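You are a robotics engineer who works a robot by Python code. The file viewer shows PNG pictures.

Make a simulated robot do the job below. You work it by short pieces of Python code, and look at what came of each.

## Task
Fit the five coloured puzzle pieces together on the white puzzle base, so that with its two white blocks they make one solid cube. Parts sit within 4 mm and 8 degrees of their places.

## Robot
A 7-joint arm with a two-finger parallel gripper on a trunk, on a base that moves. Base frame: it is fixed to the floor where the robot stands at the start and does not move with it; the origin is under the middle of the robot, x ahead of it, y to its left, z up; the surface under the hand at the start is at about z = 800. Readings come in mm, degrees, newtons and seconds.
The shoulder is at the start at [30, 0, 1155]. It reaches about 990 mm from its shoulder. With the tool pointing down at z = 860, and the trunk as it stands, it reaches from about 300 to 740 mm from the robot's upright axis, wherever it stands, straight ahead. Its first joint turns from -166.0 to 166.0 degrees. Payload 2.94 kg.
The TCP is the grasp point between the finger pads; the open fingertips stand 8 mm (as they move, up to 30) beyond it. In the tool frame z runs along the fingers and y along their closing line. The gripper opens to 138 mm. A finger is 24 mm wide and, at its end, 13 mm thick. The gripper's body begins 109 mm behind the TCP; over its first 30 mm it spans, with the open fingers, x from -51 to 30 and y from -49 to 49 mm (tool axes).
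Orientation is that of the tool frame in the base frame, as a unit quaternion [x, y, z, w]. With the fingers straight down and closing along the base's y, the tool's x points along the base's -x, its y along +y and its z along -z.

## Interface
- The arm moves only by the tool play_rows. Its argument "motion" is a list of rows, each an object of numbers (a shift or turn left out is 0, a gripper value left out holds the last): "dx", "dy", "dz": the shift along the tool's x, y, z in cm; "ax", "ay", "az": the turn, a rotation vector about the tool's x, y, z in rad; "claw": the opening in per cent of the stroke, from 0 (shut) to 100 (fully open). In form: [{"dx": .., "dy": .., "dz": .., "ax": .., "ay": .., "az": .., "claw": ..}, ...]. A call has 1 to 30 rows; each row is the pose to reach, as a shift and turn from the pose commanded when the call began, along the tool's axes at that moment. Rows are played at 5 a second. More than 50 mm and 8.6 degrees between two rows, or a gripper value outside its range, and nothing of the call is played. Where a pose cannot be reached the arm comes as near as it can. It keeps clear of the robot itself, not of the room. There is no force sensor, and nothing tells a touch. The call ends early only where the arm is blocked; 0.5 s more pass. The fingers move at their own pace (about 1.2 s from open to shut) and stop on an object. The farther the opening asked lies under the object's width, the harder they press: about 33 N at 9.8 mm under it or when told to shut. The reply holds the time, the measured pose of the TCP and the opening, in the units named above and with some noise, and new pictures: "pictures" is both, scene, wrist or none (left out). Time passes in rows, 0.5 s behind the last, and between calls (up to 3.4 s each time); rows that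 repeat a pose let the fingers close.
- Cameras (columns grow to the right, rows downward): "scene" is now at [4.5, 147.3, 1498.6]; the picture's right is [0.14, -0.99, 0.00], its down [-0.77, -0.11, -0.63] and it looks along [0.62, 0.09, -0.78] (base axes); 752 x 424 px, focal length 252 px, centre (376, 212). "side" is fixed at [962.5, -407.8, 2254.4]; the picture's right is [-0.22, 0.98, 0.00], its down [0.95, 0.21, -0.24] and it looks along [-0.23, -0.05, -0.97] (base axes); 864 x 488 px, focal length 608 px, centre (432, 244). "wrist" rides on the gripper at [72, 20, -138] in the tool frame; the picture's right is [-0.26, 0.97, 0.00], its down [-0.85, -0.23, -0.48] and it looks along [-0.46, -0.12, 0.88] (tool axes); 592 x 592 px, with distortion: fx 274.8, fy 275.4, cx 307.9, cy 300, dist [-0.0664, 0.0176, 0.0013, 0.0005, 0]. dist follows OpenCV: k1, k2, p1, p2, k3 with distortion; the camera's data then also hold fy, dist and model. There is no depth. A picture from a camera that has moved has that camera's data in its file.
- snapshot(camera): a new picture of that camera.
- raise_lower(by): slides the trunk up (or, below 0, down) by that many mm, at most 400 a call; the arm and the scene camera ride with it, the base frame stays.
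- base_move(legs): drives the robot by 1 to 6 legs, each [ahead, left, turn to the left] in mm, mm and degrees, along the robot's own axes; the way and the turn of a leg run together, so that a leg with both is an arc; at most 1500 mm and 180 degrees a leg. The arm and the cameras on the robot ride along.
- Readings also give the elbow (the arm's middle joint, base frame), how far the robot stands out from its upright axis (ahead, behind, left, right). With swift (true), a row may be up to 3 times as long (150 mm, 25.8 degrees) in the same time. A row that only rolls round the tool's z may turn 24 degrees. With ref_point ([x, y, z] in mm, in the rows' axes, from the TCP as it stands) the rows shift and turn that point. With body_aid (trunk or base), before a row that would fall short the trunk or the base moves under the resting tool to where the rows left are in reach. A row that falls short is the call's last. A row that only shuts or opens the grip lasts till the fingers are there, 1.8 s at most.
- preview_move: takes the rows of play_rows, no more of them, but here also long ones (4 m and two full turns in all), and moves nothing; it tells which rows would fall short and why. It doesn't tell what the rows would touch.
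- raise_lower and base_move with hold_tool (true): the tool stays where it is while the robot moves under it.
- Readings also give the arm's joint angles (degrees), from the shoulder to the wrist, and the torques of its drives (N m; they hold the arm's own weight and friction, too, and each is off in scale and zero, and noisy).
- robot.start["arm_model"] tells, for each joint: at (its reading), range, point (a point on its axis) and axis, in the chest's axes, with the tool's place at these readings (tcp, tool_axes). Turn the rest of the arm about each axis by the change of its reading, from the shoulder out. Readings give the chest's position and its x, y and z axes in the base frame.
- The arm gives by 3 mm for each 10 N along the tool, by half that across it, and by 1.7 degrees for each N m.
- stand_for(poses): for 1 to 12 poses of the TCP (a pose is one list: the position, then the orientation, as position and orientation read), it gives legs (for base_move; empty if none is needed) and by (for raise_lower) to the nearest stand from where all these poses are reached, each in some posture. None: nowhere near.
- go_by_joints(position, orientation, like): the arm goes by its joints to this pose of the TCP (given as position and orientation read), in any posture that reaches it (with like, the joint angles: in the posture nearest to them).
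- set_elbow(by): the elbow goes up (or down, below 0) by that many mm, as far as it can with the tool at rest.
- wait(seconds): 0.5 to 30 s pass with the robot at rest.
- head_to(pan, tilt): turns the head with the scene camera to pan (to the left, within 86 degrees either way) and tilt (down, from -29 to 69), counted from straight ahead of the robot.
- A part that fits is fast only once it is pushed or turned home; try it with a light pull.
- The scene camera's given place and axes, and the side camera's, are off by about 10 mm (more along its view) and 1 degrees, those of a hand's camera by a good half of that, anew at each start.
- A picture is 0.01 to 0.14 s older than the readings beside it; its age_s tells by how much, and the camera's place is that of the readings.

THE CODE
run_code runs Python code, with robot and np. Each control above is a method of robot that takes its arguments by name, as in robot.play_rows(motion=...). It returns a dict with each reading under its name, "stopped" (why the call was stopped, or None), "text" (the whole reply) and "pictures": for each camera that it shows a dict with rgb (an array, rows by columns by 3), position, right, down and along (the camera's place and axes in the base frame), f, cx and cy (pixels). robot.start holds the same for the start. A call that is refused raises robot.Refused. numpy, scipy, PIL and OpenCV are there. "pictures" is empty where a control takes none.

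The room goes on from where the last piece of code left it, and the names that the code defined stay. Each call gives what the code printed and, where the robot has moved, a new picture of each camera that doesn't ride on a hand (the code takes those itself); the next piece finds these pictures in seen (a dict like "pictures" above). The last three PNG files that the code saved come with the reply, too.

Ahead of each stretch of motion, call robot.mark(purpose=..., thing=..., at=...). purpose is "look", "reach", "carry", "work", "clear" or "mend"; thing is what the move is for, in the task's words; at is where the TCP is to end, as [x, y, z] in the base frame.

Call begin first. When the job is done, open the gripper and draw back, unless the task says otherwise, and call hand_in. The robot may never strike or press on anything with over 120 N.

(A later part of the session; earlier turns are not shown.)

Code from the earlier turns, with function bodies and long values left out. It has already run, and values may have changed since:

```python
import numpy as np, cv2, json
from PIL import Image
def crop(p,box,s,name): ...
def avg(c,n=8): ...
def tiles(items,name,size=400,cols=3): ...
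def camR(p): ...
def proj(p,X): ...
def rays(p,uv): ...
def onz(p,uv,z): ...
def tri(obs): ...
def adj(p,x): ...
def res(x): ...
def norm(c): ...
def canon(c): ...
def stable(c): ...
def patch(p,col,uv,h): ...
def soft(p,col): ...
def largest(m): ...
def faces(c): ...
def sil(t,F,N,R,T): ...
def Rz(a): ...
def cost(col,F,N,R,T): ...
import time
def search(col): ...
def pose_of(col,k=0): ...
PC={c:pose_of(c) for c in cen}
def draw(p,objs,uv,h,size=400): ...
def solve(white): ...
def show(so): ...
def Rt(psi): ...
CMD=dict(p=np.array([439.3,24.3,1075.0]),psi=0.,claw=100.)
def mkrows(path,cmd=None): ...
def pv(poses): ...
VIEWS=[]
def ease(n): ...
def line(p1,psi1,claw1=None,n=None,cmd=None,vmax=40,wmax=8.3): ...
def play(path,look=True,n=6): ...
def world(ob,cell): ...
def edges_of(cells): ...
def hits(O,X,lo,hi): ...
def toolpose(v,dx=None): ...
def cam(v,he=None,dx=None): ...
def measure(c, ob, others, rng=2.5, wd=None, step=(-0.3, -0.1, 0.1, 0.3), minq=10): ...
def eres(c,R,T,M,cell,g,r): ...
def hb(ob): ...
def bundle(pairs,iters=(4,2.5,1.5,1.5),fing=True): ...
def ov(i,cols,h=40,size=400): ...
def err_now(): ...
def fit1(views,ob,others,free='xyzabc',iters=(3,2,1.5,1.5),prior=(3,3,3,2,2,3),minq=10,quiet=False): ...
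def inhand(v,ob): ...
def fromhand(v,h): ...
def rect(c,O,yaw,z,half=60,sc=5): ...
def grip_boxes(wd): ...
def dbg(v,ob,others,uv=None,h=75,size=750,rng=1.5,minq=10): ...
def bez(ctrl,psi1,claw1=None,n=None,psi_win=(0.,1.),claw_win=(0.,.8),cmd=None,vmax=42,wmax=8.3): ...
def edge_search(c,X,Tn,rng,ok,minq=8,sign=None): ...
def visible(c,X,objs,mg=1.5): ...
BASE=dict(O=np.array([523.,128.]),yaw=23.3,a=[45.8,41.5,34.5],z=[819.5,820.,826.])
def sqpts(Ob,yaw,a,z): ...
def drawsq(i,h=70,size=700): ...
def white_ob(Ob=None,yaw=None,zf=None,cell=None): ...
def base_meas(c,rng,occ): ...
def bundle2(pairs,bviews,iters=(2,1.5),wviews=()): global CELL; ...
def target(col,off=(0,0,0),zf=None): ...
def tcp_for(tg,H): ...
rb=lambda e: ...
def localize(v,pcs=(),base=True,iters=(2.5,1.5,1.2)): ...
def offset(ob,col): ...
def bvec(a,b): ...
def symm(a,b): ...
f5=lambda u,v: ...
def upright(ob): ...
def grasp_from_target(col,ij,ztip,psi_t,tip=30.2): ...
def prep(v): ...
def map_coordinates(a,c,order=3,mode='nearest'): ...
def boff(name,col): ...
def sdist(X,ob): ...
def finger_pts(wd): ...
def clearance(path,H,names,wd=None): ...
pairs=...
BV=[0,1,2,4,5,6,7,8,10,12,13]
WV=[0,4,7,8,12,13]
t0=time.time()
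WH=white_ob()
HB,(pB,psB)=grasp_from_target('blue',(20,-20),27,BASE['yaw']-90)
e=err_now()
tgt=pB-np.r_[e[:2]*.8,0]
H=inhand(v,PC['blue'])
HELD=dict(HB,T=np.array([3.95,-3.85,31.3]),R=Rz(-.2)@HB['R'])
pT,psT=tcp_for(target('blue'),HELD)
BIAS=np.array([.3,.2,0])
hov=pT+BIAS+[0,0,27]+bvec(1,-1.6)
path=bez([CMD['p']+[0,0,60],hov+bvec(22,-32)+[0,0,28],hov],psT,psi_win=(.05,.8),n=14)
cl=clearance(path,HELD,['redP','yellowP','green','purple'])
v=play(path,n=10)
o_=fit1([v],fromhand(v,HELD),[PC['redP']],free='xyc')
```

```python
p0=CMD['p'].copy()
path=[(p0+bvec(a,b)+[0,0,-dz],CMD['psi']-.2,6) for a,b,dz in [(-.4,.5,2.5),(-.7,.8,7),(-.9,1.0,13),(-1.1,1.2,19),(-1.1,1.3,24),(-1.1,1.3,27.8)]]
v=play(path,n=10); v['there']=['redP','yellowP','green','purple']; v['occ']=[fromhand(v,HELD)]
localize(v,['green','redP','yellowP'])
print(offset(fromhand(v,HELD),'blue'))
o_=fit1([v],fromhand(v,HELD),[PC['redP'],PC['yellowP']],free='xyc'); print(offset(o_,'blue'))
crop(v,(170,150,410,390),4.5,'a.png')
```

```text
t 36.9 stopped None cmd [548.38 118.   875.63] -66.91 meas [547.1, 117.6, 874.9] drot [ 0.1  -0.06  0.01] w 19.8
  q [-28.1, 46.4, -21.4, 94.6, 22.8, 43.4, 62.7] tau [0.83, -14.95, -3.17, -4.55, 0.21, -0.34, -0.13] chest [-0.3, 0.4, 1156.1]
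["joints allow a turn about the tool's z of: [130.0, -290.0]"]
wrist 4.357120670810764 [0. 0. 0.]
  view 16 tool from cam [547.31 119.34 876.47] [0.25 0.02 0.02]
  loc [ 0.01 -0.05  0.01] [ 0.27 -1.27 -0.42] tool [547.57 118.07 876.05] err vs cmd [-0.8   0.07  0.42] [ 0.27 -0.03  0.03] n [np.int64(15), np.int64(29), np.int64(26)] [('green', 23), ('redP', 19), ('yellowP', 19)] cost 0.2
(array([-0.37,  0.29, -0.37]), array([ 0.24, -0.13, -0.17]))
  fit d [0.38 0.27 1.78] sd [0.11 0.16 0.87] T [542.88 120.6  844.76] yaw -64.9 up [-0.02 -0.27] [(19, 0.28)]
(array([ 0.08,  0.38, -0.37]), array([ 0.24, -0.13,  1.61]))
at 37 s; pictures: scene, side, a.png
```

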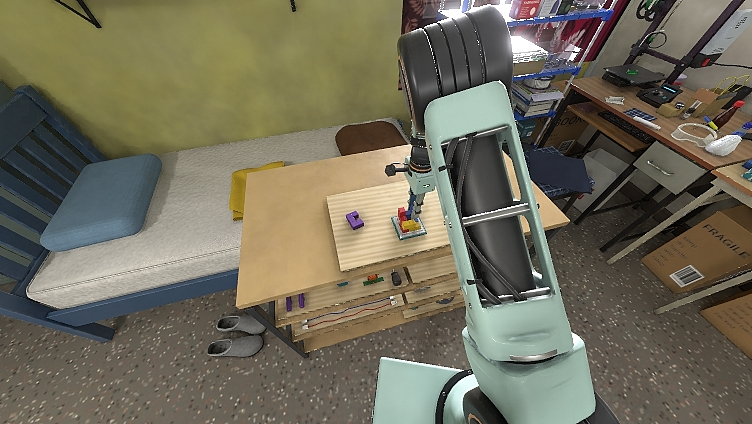

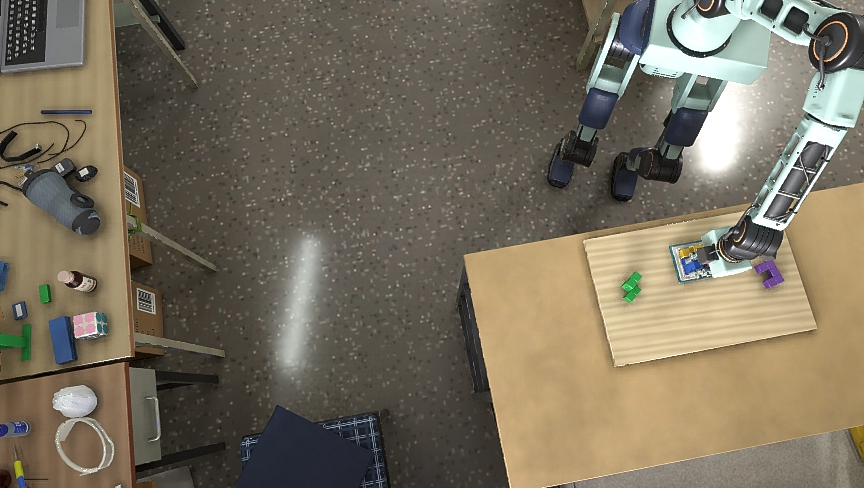

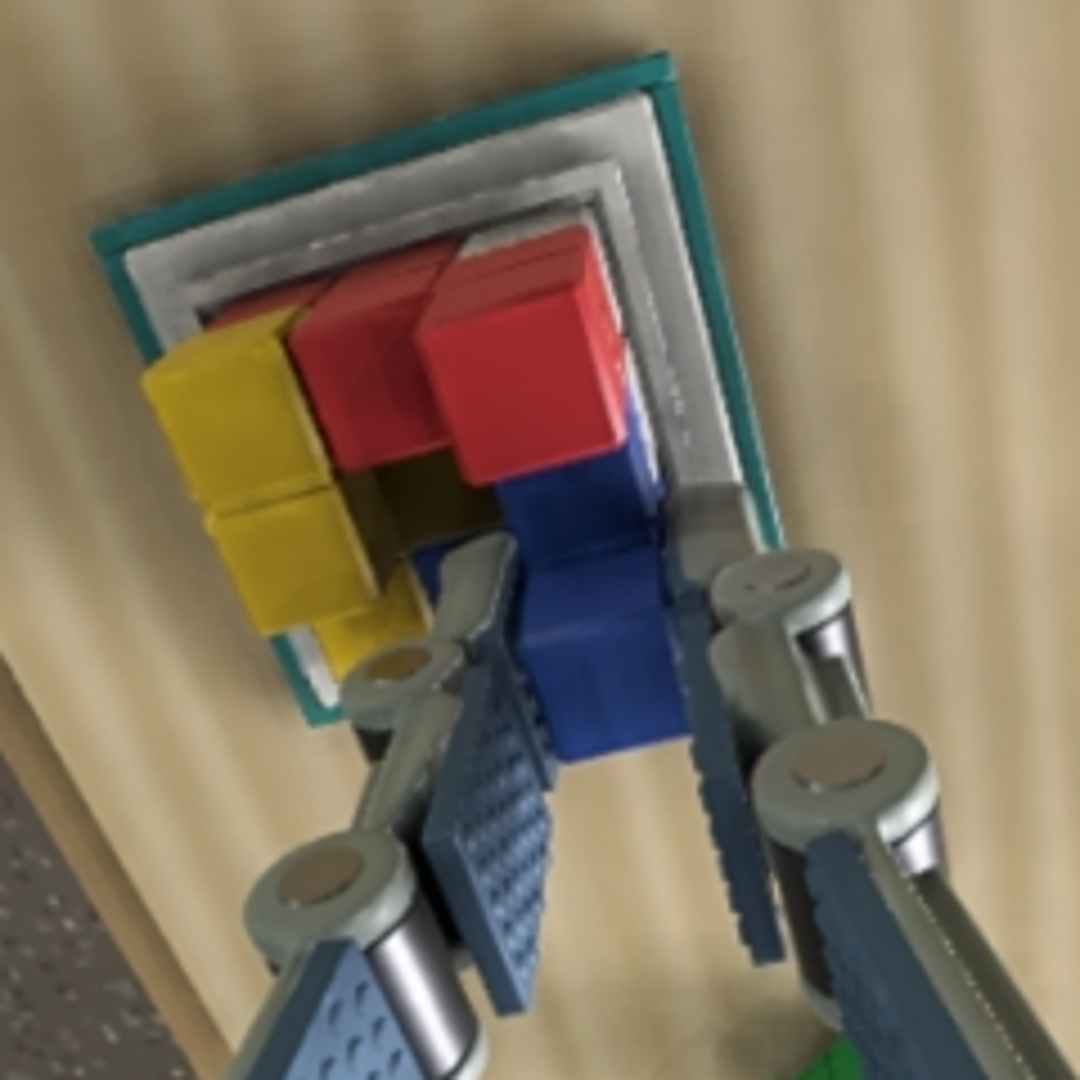

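```python
PC['blueP']=upright(dict(target('blue'),lvl=0))
HG,(pG,psG)=grasp_from_target('green',(-5,0),43.5,BASE['yaw']-180); print(HG,pG,psG)
pT,psT=tcp_for(target('green'),HG); print(pT,psT)
pv([(CMD['p']+[0,0,50],CMD['psi']),(pG+[0,0,40],psG),(pG,psG),(pG+[0,0,80],psG-30),(pT+[20,-40,70],-110),(pT+[0,0,50],psT),(pT,psT)])
p0=CMD['p'].copy(); ps=CMD['psi']
robot.mark(purpose='clear',thing='blue puzzle piece',at=(p0+[0,0,45]).tolist())
path=[(p0+[0,0,.6],ps,16),(p0+[0,0,.8],ps,21),(p0+[0,0,8],ps,21),(p0+[0,0,25],ps,21),(p0+[0,0,45],ps,23)]
v=play(path); v['there']=['redP','yellowP','blueP','green','purple']
crop(v,(170,150,410,390),4,'b.png')
robot.mark(purpose='reach',thing='green puzzle piece',at=pG.tolist())
path=bez([CMD['p']+[10,-20,14],np.r_[pG[:2]-[5,-10],935],np.r_[pG[:2]+[.6,.5],897]],psG,claw1=32)
cl=clearance(path,None,v['there']); assert cl[:,5].min()>5
v=play(path,n=8); v['there']=['redP','yellowP','blueP','green','purple']
crop(v,(0,0,592,592),2,'a.png')
```

```text
{'cells': array([[2, 1, 0],
       [1, 1, 0],
       [1, 0, 0],
       [1, 0, 1],
       [0, 0, 1]]), 'R': array([[-1.,  0.,  0.],
       [ 0.,  1.,  0.],
       [ 0.,  0., -1.]]), 'T': array([ 5.  ,  7.96, 35.87])} [622.23 -19.27 864.9 ] -27.661441822913154
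[517.41 126.49 892.95] -156.50963111389166
every row is in reach
t 38.8 stopped None cmd [548.38 118.   920.63] -66.91 meas [547.9, 118.2, 919.1] drot [ 0.25 -0.03  0.01] w 32.1
  q [-29.3, 41.9, -23.1, 94.5, 20.9, 47.9, 64.2] tau [0.45, -15.18, -3.34, -5.76, 0.21, -0.19, -0.11] chest [-0.1, 0.5, 1156.0]
["joints allow a turn about the tool's z of: [130.0, -290.0]"]
wrist 5.132805863709147 [0. 0. 0.]
  view 17 tool from cam [548.57 118.55 919.41] [ 0.22  0.06 -0.02]
[[556.5 102.4 926.2 -62.2   inf  15.7]
 [570.5  76.4 929.1 -55.3   inf  21.5]
 [587.4  45.4 928.3 -47.3   inf  40.6]
 [604.1  14.9 922.7 -39.3   inf  43.6]
 [617.3  -8.9 911.3 -32.4   inf  32.6]
 [622.8 -18.8 897.  -27.7   inf  21.5]]
t 40.7 stopped None cmd [622.83 -18.77 897.  ] -27.66 meas [621.8, -20.8, 895.7] drot [-0.03 -0.11  0.12] w 44.1
  q [-6.4, 50.8, -13.3, 78.9, 13.1, 51.7, 17.3] tau [0.34, -17.63, -2.26, -6.66, 0.24, -0.14, -0.1] chest [-0.0, 0.4, 1156.0]
["joints allow a turn about the tool's z of: [180.0, -230.0]"]
wrist 5.076464630278473 [0. 0. 0.]
  view 18 tool from cam [621.64 -18.94 895.04] [-0.06 -0.09  0.04]
at 41 s; pictures: scene, side, b.png, a.png
```

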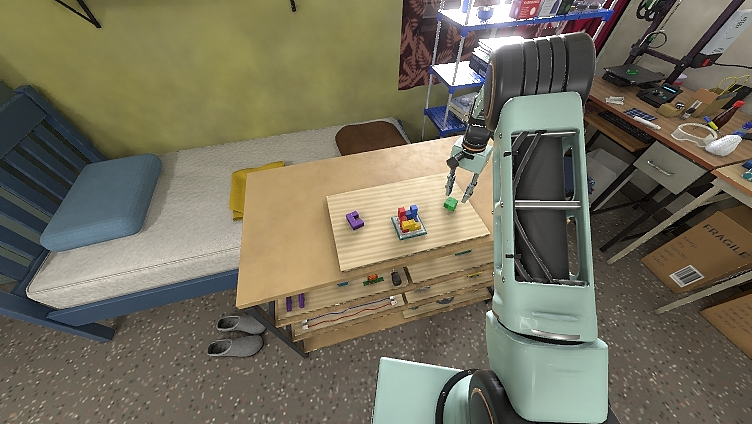

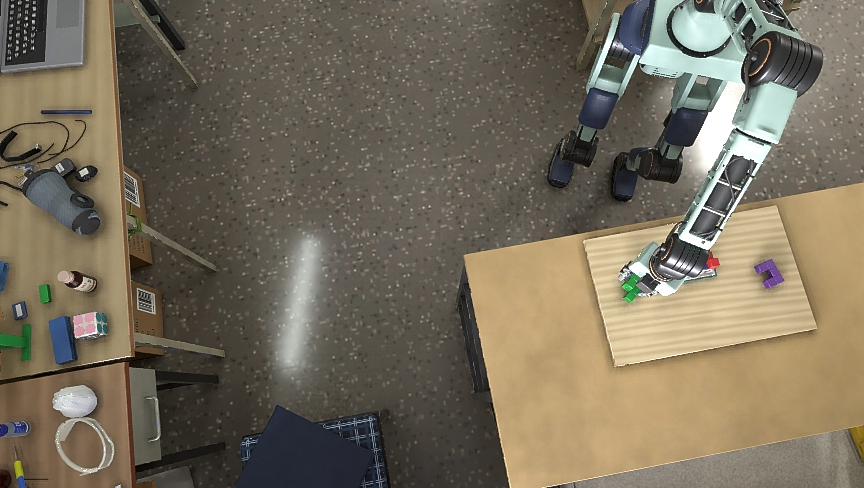

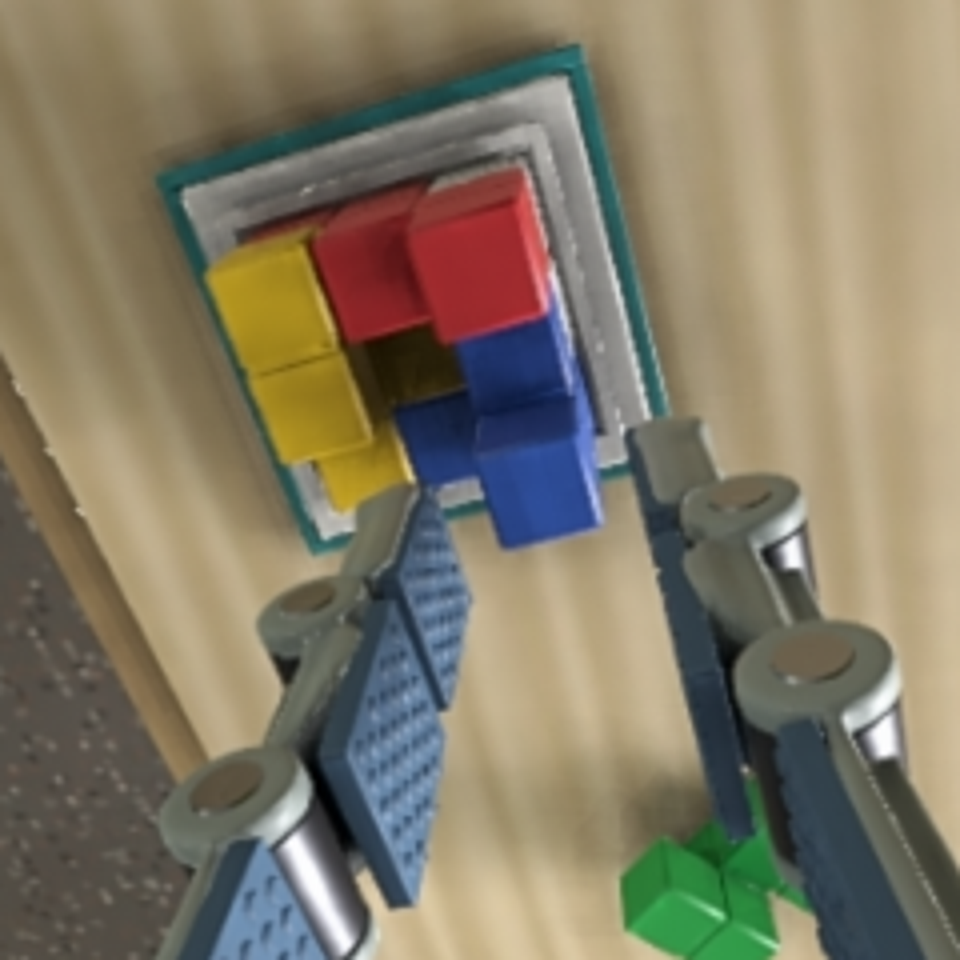

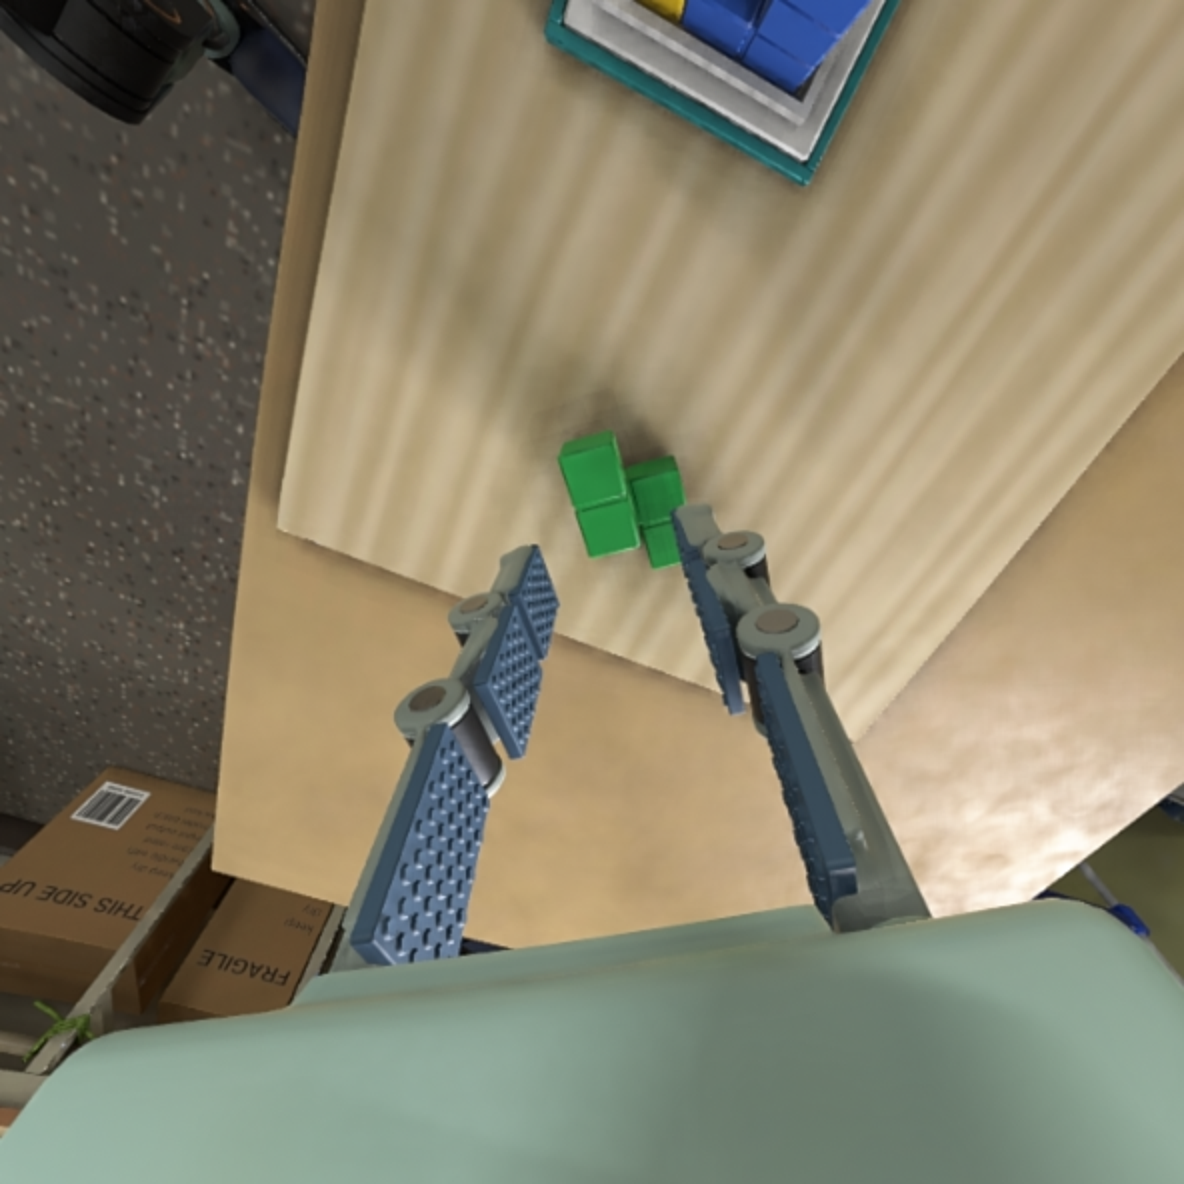

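```python
localize(VIEWS[17],['green','redP','yellowP','blueP']); localize(VIEWS[18],['green','blueP'])
pairs+=[(15,'redP'),(15,'yellowP'),(17,'green'),(17,'redP'),(17,'yellowP'),(17,'blueP'),(18,'green'),(18,'blueP')]
BV+=[15,17,18]
bundle2(pairs,BV,iters=(1.5,),wviews=WV)
WH=white_ob()
for c in ('red','yellow','blue'): boff(c+'P',c)
Image.fromarray(np.hstack([dbg(VIEWS[18],PC['green'],[],None,50,600),dbg(VIEWS[17],PC['blueP'],[WH,PC['redP'],PC['yellowP']],(275,230),70,600)])).save('b.png')
HG,(pG,psG)=grasp_from_target('green',(-4.5,0),43.5,BASE['yaw']-180)
e=err_now(); print(pG,psG,e)
```

```text
loc [ 0.02  0.   -0.  ] [0.18 0.57 1.16] tool [548.75 119.13 920.57] err vs cmd [ 0.38  1.12 -0.06] [ 0.24  0.06 -0.02] n [np.int64(19), np.int64(35), np.int64(29)] [('green', 45), ('redP', 10), ('yellowP', 24), ('blueP', 25)] cost 0.2
  loc [ 0.    0.06 -0.08] [0.16 0.14 1.47] tool [621.8  -18.8  896.51] err vs cmd [-1.03 -0.03 -0.49] [-0.05 -0.03 -0.04] n [np.int64(9), np.int64(23), np.int64(17)] [('green', 38), ('blueP', 10)] cost 0.21
he [ 0.64 -0.25  0.11] [2.01 1.01 0.92] sd [0.04 0.04 0.07] [0.2  0.19 1.01]
cell g r Z0 tips [ 19.92   0.25   1.27 811.14   7.96  28.95  11.45] [0.03 0.03 0.11 1.03 0.96 1.15 0.15]
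base [521.9  128.48  23.49  46.24  42.07  35.09 816.29 817.86 824.72 819.08] [0.17 0.17 0.08 0.08 0.05 0.05 1.05 1.03 1.03 1.04]
 view 0 [-0.02  0.06 -0.  ] [-0.72 -0.09 -0.54]
 view 1 [ 0.02  0.02 -0.1 ] [-0.67  0.31  0.39]
 view 2 [0.04 0.02 0.05] [-0.11  0.34  0.12]
 view 3 [-0.   -0.01  0.02] [-0.2  -0.7  -0.61]
 view 4 [-0.06 -0.03 -0.05] [-0.27 -0.59  0.8 ]
 view 5 [ 0.02  0.02 -0.05] [-0.77  0.5  -0.75]
 view 6 [-0.01  0.01  0.12] [ 0.69  0.15 -1.07]
 view 7 [-0.    0.    0.04] [ 0.18 -0.44 -0.37]
 view 8 [ 0.07 -0.06  0.08] [-0.24  0.22  0.75]
 view 10 [-0.01  0.03 -0.08] [ 0.81 -0.84  0.05]
 view 12 [ 0.04 -0.05 -0.02] [ 1.23  0.74 -0.79]
 view 13 [-0.02  0.01  0.06] [-0.28  0.12  0.21]
 view 15 [ 0.01 -0.05  0.  ] [ 0.45 -0.23  0.01]
 view 17 [ 0.01 -0.04  0.02] [-0.08  0.45  0.76]
 view 18 [ 0.01  0.04 -0.04] [-0.01  0.06  1.06]
  blue [671.65 139.6  836.79] -17.9 [(0, 40, 0.14), (1, 78, 0.27), (2, 89, 0.24), (8, 67, 0.28), (10, 68, 0.14), (12, 70, 0.14), (13, 49, 0.36)]
  blueP [542.49 120.64 844.98] 22.76 [(17, 26, 0.18), (18, 12, 0.42)]
  green [621.41  -9.91 828.82] -27.7 [(0, 47, 0.26), (1, 55, 0.26), (2, 28, 0.13), (3, 46, 0.14), (4, 64, 0.23), (5, 63, 0.15), (6, 68, 0.24), (7, 59, 0.23), (8, 42, 0.25), (13, 90, 0.16), (17, 45, 0.31), (18, 45, 0.18)]
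  purple [512.73 308.78 820.85] 36.65 [(0, 92, 0.14), (1, 64, 0.13), (4, 90, 0.26), (5, 90, 0.27), (6, 90, 0.31), (7, 93, 0.27), (8, 76, 0.24)]
  red [700.22  -0.34 836.79] 31.79 [(0, 77, 0.13), (1, 46, 0.25), (2, 52, 0.25)]
  redP [517.98 148.26 844.98] 23.31 [(7, 50, 0.66), (8, 23, 0.15), (10, 50, 0.2), (12, 39, 0.18), (13, 36, 0.18), (15, 9, 0.35), (17, 12, 0.12)]
  yellow [600.82 187.83 828.82] -23.11 [(2, 72, 0.14), (4, 9, 0.15), (6, 38, 0.39), (7, 63, 0.37), (8, 41, 0.36)]
  yellowP [507.42 122.36 837.01] 23.49 [(12, 30, 0.39), (13, 47, 0.17), (15, 24, 0.25), (17, 24, 0.3)]
redP offset [ 0.31 -0.22  0.  ] -0.19
yellowP offset [0.23 0.16 0.  ] -0.01
blueP offset [-0.18  0.54  0.  ] -0.74
[621.69 -19.06 864.67] -27.698530114939583 [-1.2  -0.11 -0.91]
at 41 s; pictures: b.png
```

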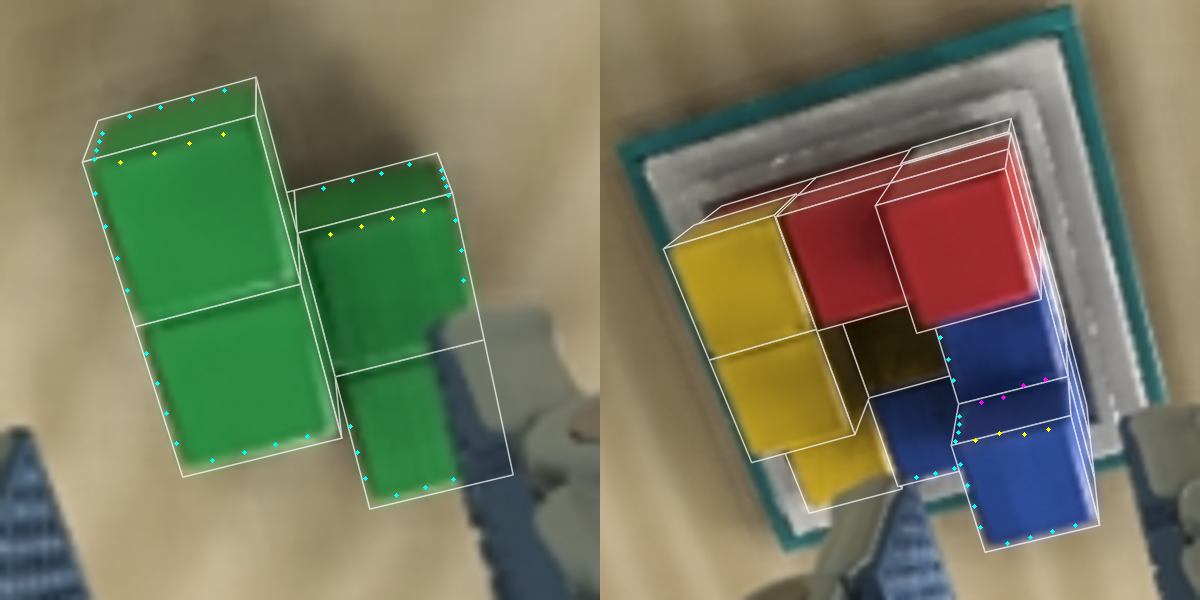

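```python
tgt=pG-np.r_[e[:2]*.7,-.2]
robot.mark(purpose='reach',thing='green puzzle piece',at=pG.tolist())
path=line(tgt,psG,claw1=25,n=4); path+=[(tgt,path[-1][1],6)]
v=play(path,n=8); v['there']=['redP','yellowP','blueP','purple']; v['occ']=[fromhand(v,HG)]
localize(v,['blueP'])
for fr in ('xyzabc','xyzc','xyc'):
    o_=fit1([v],PC['green'],[],free=fr); H=inhand(v,o_); print(H['T'],H['R'].ravel())
H=inhand(v,PC['green']); print('unmoved',H['T'],H['R'].ravel(),'plan',HG['T'])
Image.fromarray(np.hstack([dbg(v,PC['green'],[],(310,275),60,700),np.array(Image.fromarray(v['rgb']).crop((250,215,370,335)).resize((700,700),Image.BICUBIC))])).save('a.png')
```

```text
t 42.4 stopped None cmd [622.53 -18.98 864.87] -27.7 meas [621.4, -19.5, 863.0] drot [-0.03 -0.11  0.15] w 19.5
  q [-6.0, 53.8, -12.7, 78.7, 13.6, 48.9, 17.0] tau [-0.03, -17.86, -2.72, -6.23, 0.12, -0.04, -0.05] chest [-0.0, 0.5, 1156.0]
["joints allow a turn about the tool's z of: [180.0, -230.0]"]
wrist 6.801810304468778 [0. 0. 0.]
  view 19 tool from cam [620.65 -19.98 864.74] [-0.04 -0.01  0.08]
  loc [ 0.03 -0.   -0.02] [0.4  0.7  0.31] tool [621.06 -19.28 865.06] err vs cmd [-1.48 -0.3   0.19] [-0.01 -0.01  0.06] n [np.int64(6), np.int64(17), np.int64(10)] [('blueP', 8)] cost 0.14
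  fit d [-0.13 -0.34 -0.25  0.74 -0.18  0.06] sd [0.25 0.16 0.63 0.66 0.59 0.69] T [621.28 -10.25 828.57] yaw -27.63 up [-0.18 -0.74] [(31, 0.13)]
[ 4.    8.1  36.48] [-1.   -0.   -0.    0.    1.   -0.01  0.   -0.01 -1.  ]
  fit d [-0.24 -0.23  0.02  0.42] sd [0.19 0.15 0.59 0.58] T [621.18 -10.14 828.85] yaw -27.28 up [0. 0.] [(29, 0.16)]
[ 4.14  8.15 36.21] [-1.    0.01 -0.    0.01  1.    0.    0.    0.   -1.  ]
  fit d [-0.25 -0.23  0.46] sd [0.09 0.14 0.45] T [621.16 -10.14 828.82] yaw -27.23 up [0. 0.] [(29, 0.17)]
[ 4.16  8.14 36.23] [-1.    0.01 -0.    0.01  1.    0.    0.    0.   -1.  ]
unmoved [ 4.04  8.46 36.23] [-1. -0. -0. -0.  1.  0.  0.  0. -1.] plan [ 4.5   7.97 35.85]
at 42 s; pictures: scene, side, a.png
```

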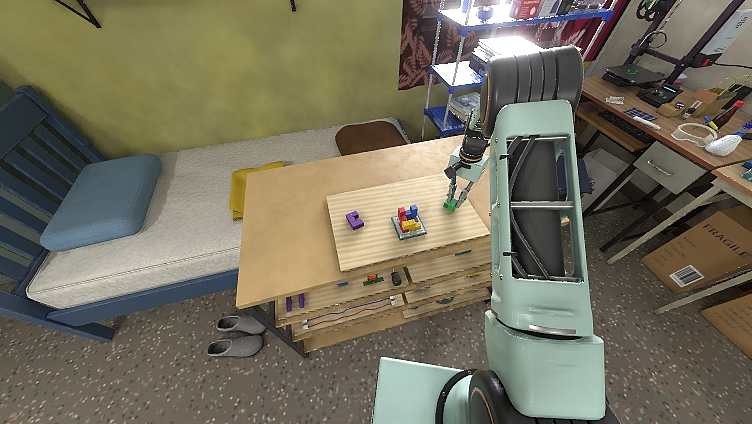

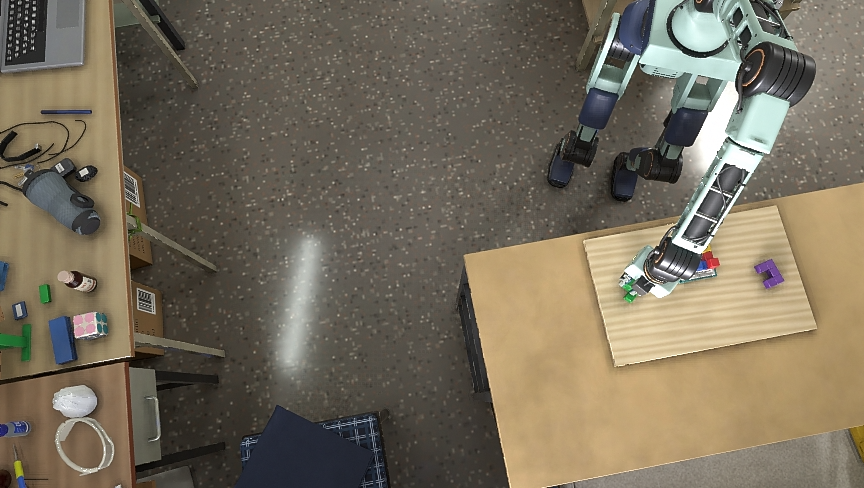

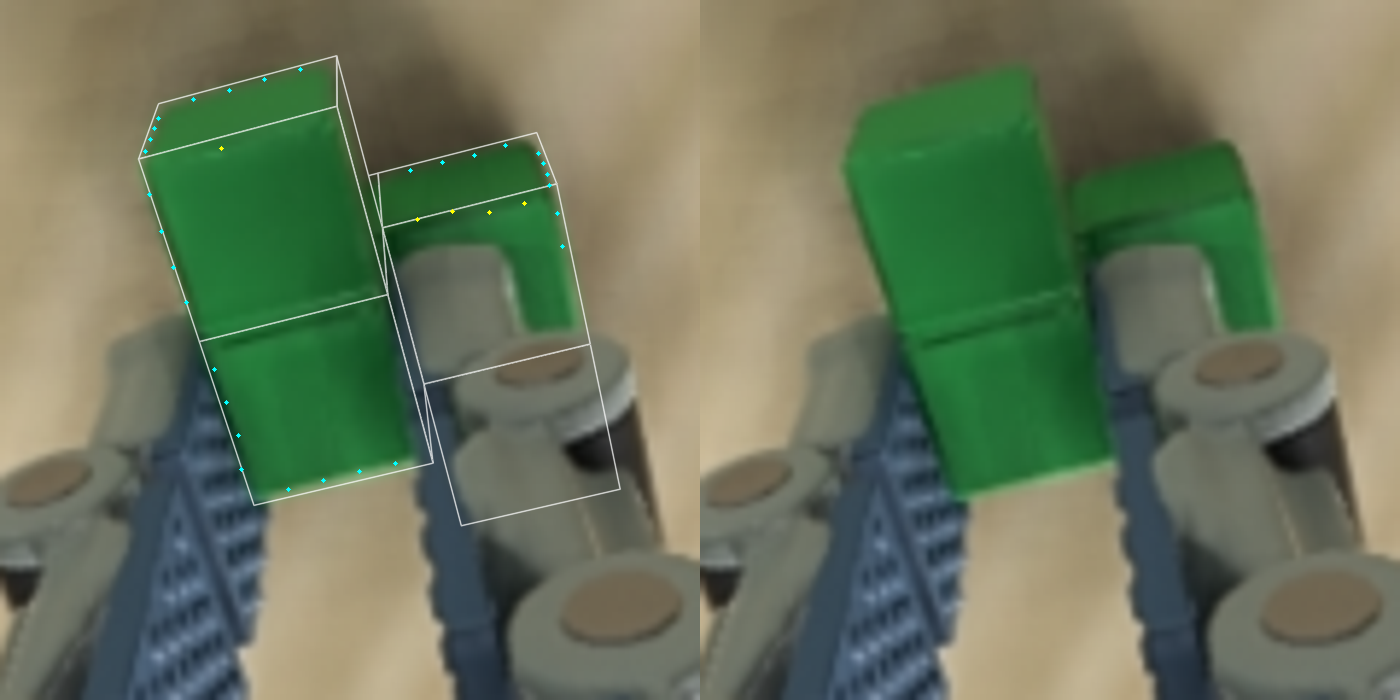

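```python
HELD=dict(HG,T=np.array([4.1,8.1,36.2]),R=Rz(-.15)@HG['R'])
pT,psT=tcp_for(target('green'),HELD); print(pT,psT)
hov=pT+[.3,0,25]+bvec(-2.2,0.1)
path=bez([CMD['p']+[-5,5,85],hov+bvec(-35,-30)+[0,0,45],hov],psT,psi_win=(.03,.86))
cl=clearance(path,HELD,['redP','yellowP','blueP','purple'])
assert cl[:-2,4:].min()>3
print(robot.preview_move(motion=mkrows(path))['text'])
robot.mark(purpose='carry',thing='green puzzle piece',at=pT.tolist())
v=play(path,n=10); v['there']=['redP','yellowP','blueP','purple']; v['occ']=[fromhand(v,HELD)]
localize(v,['purple','redP','yellowP','blueP'])
print(offset(fromhand(v,HELD),'green'))
o_=fit1([v],fromhand(v,HELD),[PC['redP'],PC['blueP']],free='xyc'); print(offset(o_,'green'))
crop(v,(190,150,430,390),4.5,'a.png')
Image.fromarray(dbg(v,fromhand(v,HELD),[PC['redP'],PC['yellowP'],PC['blueP'],WH],(305,260),90,900)).save('b.png')
```

```text
[518.1  126.98 893.13] -156.65570335077706
[[ 622.1  -18.6  869.4  -28.6  113.2  117.7]
 [ 621.3  -17.9  875.1  -32.6  111.3  117.9]
 [ 619.8  -16.5  881.9  -37.4  108.7  118.5]
 [ 617.4  -14.4  889.4  -43.   105.1  118.4]
 [ 613.9  -11.4  897.2  -49.2  100.6  117.6]
 [ 609.2   -7.4  905.1  -56.    95.2  115.4]
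 [ 603.6   -2.3  912.5  -63.2   89.1  110.7]
 [ 596.9    3.7  919.4  -70.8   81.4  102.9]
 [ 589.6   10.5  925.5  -78.7   72.4   92.4]
 [ 581.7   18.   930.8  -86.7   63.9   81.8]
 [ 573.4   26.1  935.2  -94.8   56.    71.6]
 [ 565.    34.6  938.6 -102.8   48.9   62.2]
 [ 556.7   43.6  941.2 -110.7   42.8   54. ]
 [ 548.5   52.7  942.8 -118.4   37.8   47.4]
 [ 540.8   62.   943.4 -125.8   29.2   42.7]
 [ 533.7   71.4  943.2 -132.8   21.8   39.7]
 [ 527.4   80.6  942.  -139.2   17.1   37.1]
 [ 522.1   89.7  940.  -145.    14.4   35. ]
 [ 518.1   98.3  937.  -150.1   12.1   31.6]
 [ 515.4  106.2  933.4 -154.4   10.6   27.8]
 [ 514.2  113.1  929.3 -156.7    9.3   23.5]
 [ 514.3  118.8  925.1 -156.7    7.    18.8]
 [ 515.1  123.1  921.3 -156.7    4.5   14.2]
 [ 516.3  126.2  918.1 -156.7    2.2   10.4]]
every row is in reach
t 47.6 stopped None cmd [516.34 126.2  918.13] -156.66 meas [516.3, 125.2, 916.7] drot [ 0.02 -0.11  0.2 ] w 19.5
  q [-46.2, 44.8, -43.4, 101.4, 39.2, 50.0, 141.3] tau [0.85, -14.08, -6.48, -4.95, 0.17, -0.23, -0.11] chest [-1.2, 0.6, 1154.8]
["joints allow a turn about the tool's z of: [50.0, -360.0]"]
wrist 6.648542227256019 [0. 0. 0.]
  view 20 tool from cam [516.26 127.45 917.39] [ 0.05 -0.15  0.16]
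  loc [ 0.08 -0.03 -0.07] [ 0.16 -1.11  0.6 ] tool [516.42 126.34 918.  ] err vs cmd [ 0.08  0.14 -0.14] [ 0.13 -0.18  0.09] n [np.int64(20), np.int64(33), np.int64(25)] [('purple', 65), ('redP', 22), ('blueP', 22)] cost 0.15
(array([-1.64,  0.12, 24.87]), array([ 0.05, -0.22,  0.09]))
  fit d [-0.67  0.32 -1.26] sd [0.17 0.2  0.67] T [522.85 120.95 881.8 ] yaw -157.68 up [-0.18 -0.13] [(26, 0.36)]
(array([-2.13,  0.68, 24.87]), array([ 0.05, -0.22, -1.17]))
at 48 s; pictures: scene, side, a.png, b.png
```

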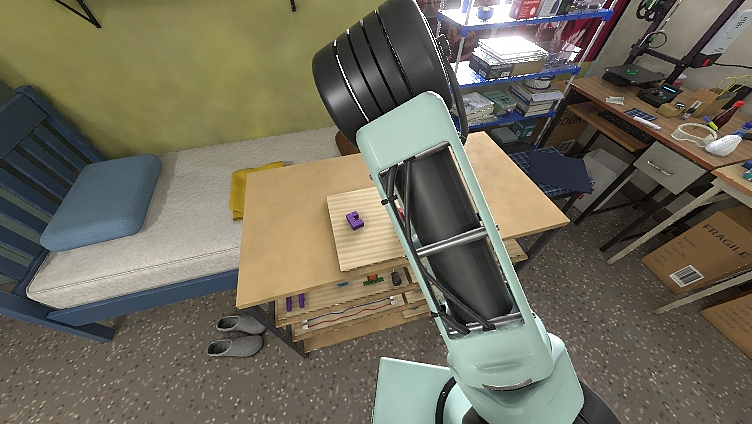

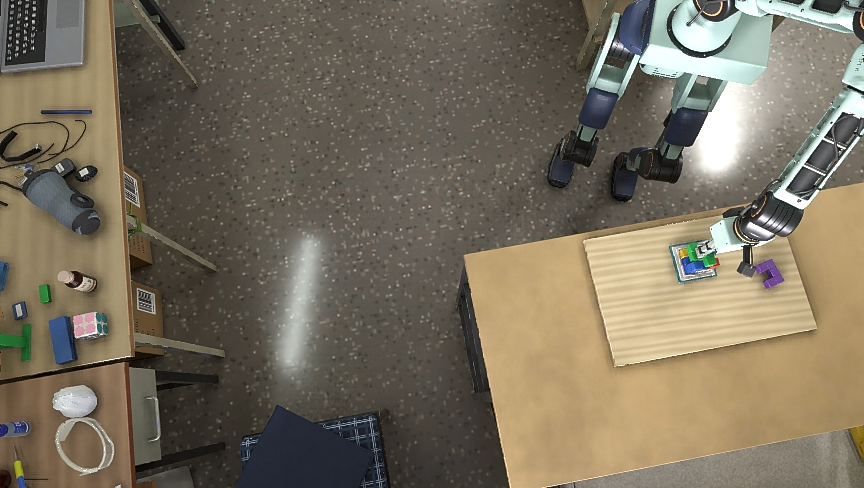

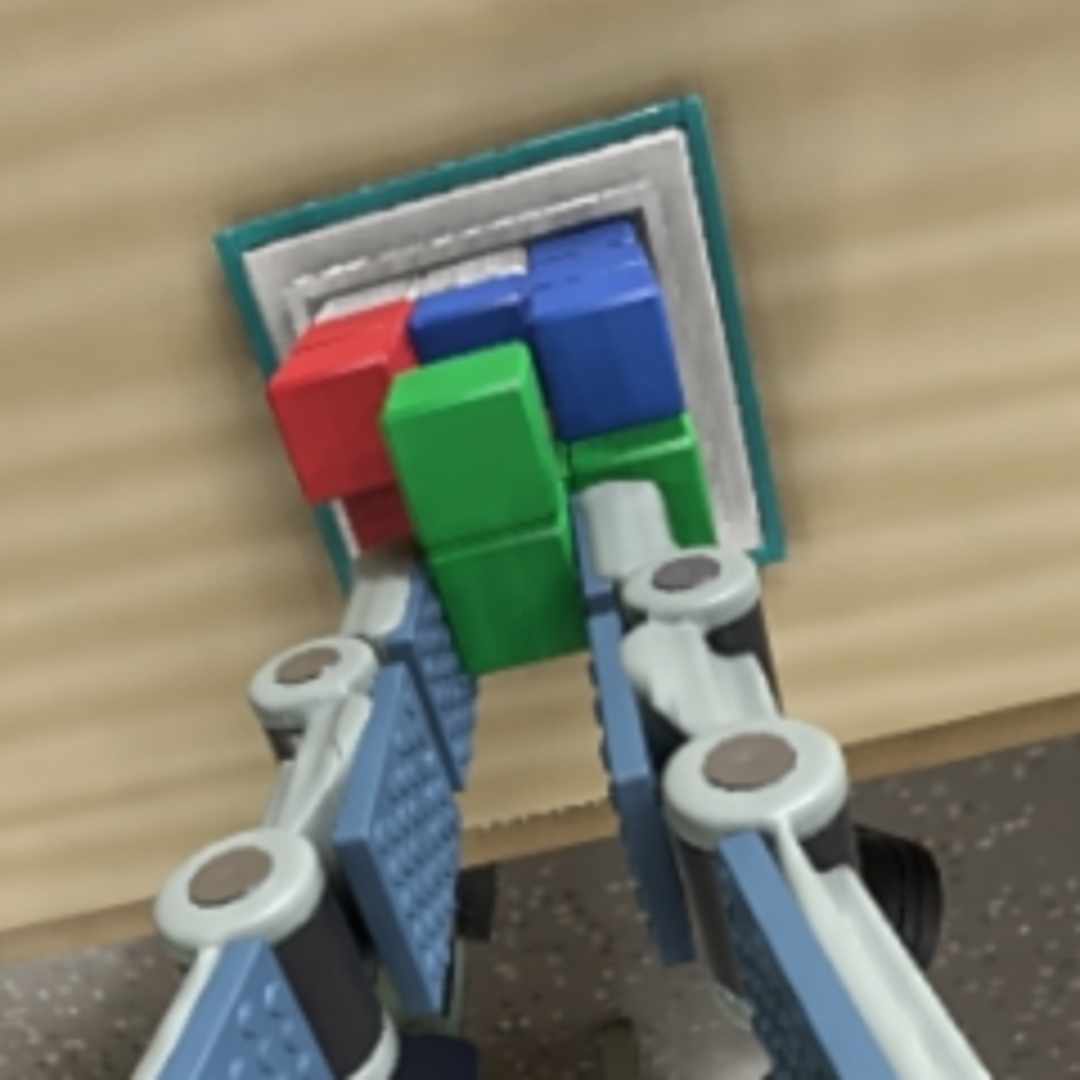

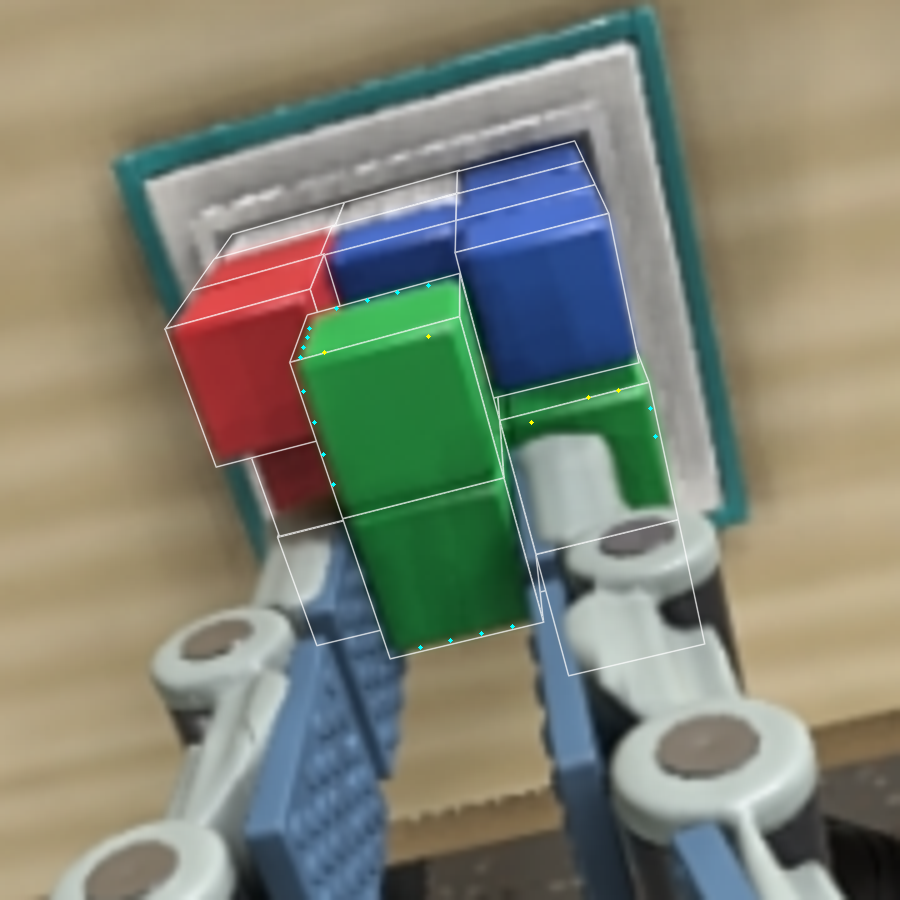

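```python
def pair(i,j,box,s=7):
    out=[]
    for k in (i,j):
        a=np.array(Image.fromarray(VIEWS[k]['rgb']).crop(box).resize(((box[2]-box[0])*s,(box[3]-box[1])*s),Image.BICUBIC))
        a[::10*s,:]=255; a[:,::10*s]=255; out.append(a)
    return np.hstack(out)
Image.fromarray(pair(19,20,(260,215,360,315))).save('a.png')
v=VIEWS[20]
for k,oth in (('redP',['blueP','yellowP']),('blueP',['redP','yellowP'])):
    o_=fit1([v,VIEWS[17]],PC[k],[PC[o] for o in oth]+v['occ']+[WH],free='xy'); print(k,Rz(BASE['yaw']).T@(o_['T']-target(k[:-1])['T']))
for fr in ('xy','xyz','xyzabc'):
    o_=fit1([v],fromhand(v,HELD),[PC['redP'],PC['blueP']],free=fr); print(offset(o_,'green'),inhand(v,o_)['T'])
```

```text
fit d [0.11 0.22] sd [0.15 0.12] T [518.09 148.48 844.98] yaw 23.31 up [0. 0.] [(21, 0.35), (4, 0.65)]
redP [ 0.5  -0.07  0.  ]
  fit d [-0.81 -0.61] sd [0.17 0.12] T [541.67 120.03 844.98] yaw 22.76 up [0. 0.] [(28, 0.3), (4, 0.19)]
blueP [-1.17  0.31  0.  ]
  fit d [-0.35  0.03] sd [0.13 0.09] T [523.17 120.65 881.8 ] yaw -156.42 up [-0.18 -0.13] [(27, 0.25)]
(array([-1.95,  0.29, 24.87]), array([ 0.05, -0.22,  0.09])) [ 3.79  7.93 36.2 ]
  fit d [ 0.6  -0.06  1.67] sd [0.25 0.1  0.58] T [524.12 120.56 883.47] yaw -156.42 up [-0.18 -0.13] [(24, 0.23)]
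(array([-1.12, -0.18, 26.54]), array([ 0.05, -0.22,  0.09])) [ 4.63  8.39 34.53]
  fit d [ 0.61  0.66  0.93  1.99 -2.03 -0.92] sd [0.26 0.2  0.58 0.67 0.72 0.59] T [524.13 121.28 882.73] yaw -157.37 up [-2.23 -2.1 ] [(26, 0.15)]
(array([-0.82,  0.48, 25.8 ]), array([ 1.06, -2.87, -0.84])) [ 4.92  7.73 35.28]
at 48 s; pictures: a.png
```

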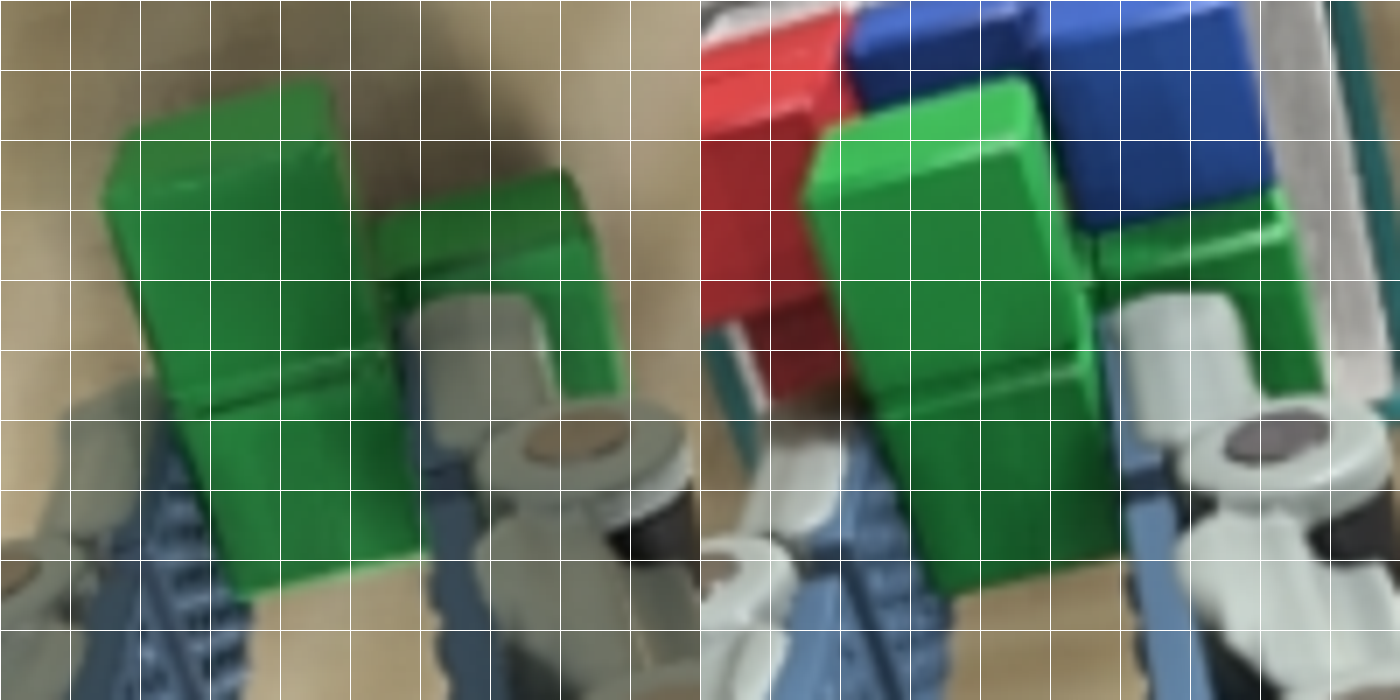

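```python
p0=CMD['p'].copy()
path=[(p0+bvec(a,b)+[0,0,-dz],CMD['psi'],6) for a,b,dz in [(1.0,0,1.2),(1.45,0,3),(1.5,0,5.5),(1.5,0,8.5),(1.5,0,11.5)]]
v=play(path,n=8); v['there']=['redP','yellowP','blueP','purple']; v['occ']=[fromhand(v,HELD)]
localize(v,['purple','redP','yellowP','blueP'])
print(offset(fromhand(v,HELD),'green'))
Image.fromarray(pair(20,21,(240,180,380,320),5)).save('a.png')
```

```text
t 48.8 stopped None cmd [517.72 126.79 906.63] -156.66 meas [518.8, 126.3, 906.6] drot [ 0.02 -0.11  0.08] w 19.5
  q [-45.5, 46.0, -42.4, 101.2, 40.2, 48.9, 140.7] tau [0.37, -14.45, -6.36, -4.7, 0.19, -0.2, -0.13] chest [-1.1, 0.5, 1154.8]
["joints allow a turn about the tool's z of: [50.0, -360.0]"]
wrist 4.766068162534844 [0. 0. 0.]
  view 21 tool from cam [517.99 128.17 905.77] [ 0.03 -0.17  0.03]
  loc [ 0.07 -0.04  0.03] [-0.09 -1.2   1.27] tool [517.91 126.97 907.04] err vs cmd [0.19 0.18 0.41] [ 0.1  -0.21  0.05] n [np.int64(19), np.int64(32), np.int64(19)] [('purple', 65), ('redP', 16), ('blueP', 29)] cost 0.18
(array([-0.03,  0.07, 13.92]), array([ 0.01, -0.23,  0.05]))
at 49 s; pictures: scene, side, a.png
```

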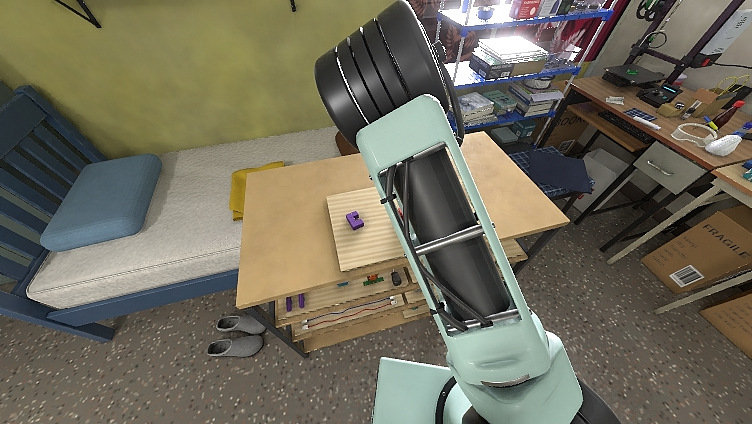

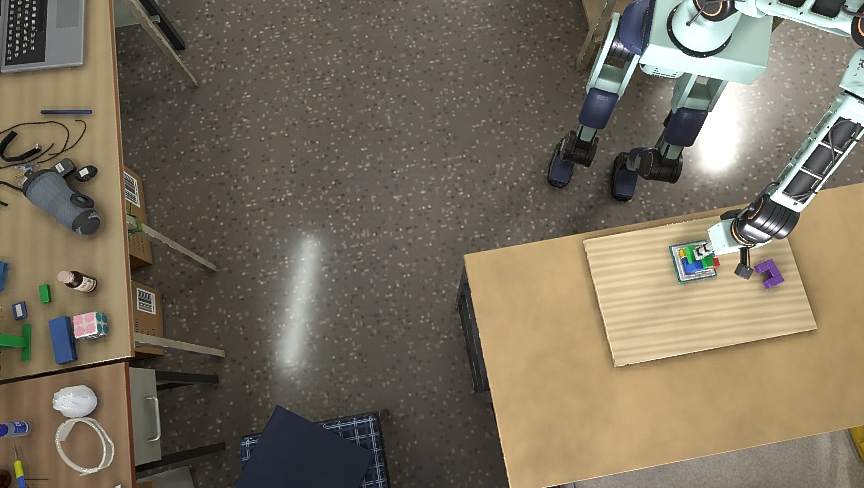

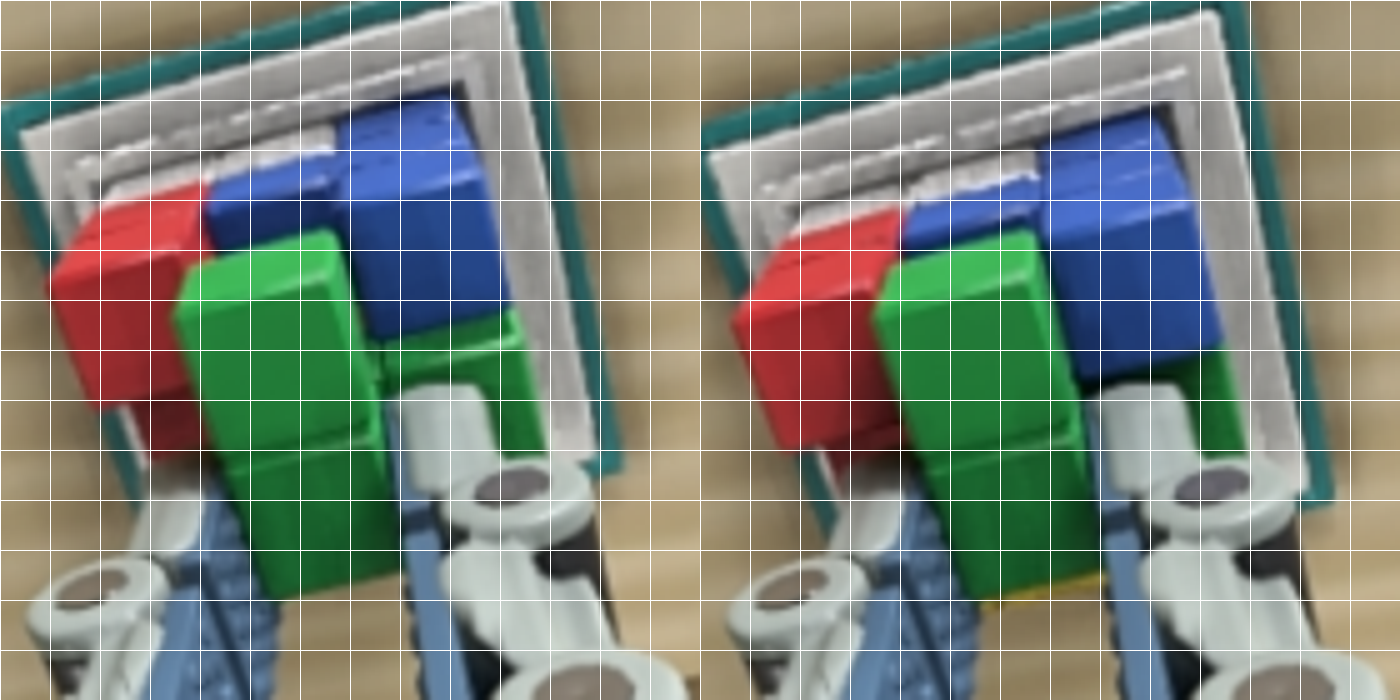

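```python
p0=CMD['p'].copy()
path=[(p0+[0,0,-dz],CMD['psi'],6) for dz in (3.5,8.5,12.5,14.8)]
v=play(path,n=8); v['there']=['redP','yellowP','blueP','purple']; v['occ']=[fromhand(v,HELD)]
localize(v,['purple','redP','yellowP','blueP'])
print(offset(fromhand(v,HELD),'green'))
crop(v,(190,150,430,390),4.5,'a.png')
```

```text
t 49.9 stopped None cmd [517.72 126.79 891.83] -156.66 meas [518.5, 126.5, 891.0] drot [ 0.02 -0.11  0.08] w 19.5
  q [-44.7, 47.4, -41.3, 101.3, 41.2, 47.5, 140.0] tau [-0.57, -13.69, -6.7, -4.78, -0.04, 0.05, -0.02] chest [-1.2, 0.5, 1154.8]
["joints allow a turn about the tool's z of: [50.0, -360.0]"]
wrist 3.1725973402314303 [0. 0. 0.]
  view 22 tool from cam [517.11 126.33 892.25] [ 0.13 -0.1   0.01]
  loc [-0.02 -0.12 -0.  ] [0.47 0.37 0.91] tool [517.58 126.7  893.16] err vs cmd [-0.14 -0.09  1.33] [ 0.12 -0.22  0.01] n [np.int64(18), np.int64(31), np.int64(22)] [('purple', 65), ('redP', 27), ('yellowP', 3), ('blueP', 38)] cost 0.17
(array([-0.43, -0.04,  0.04]), array([ 0.02, -0.25,  0.01]))
at 50 s; pictures: scene, side, a.png
```

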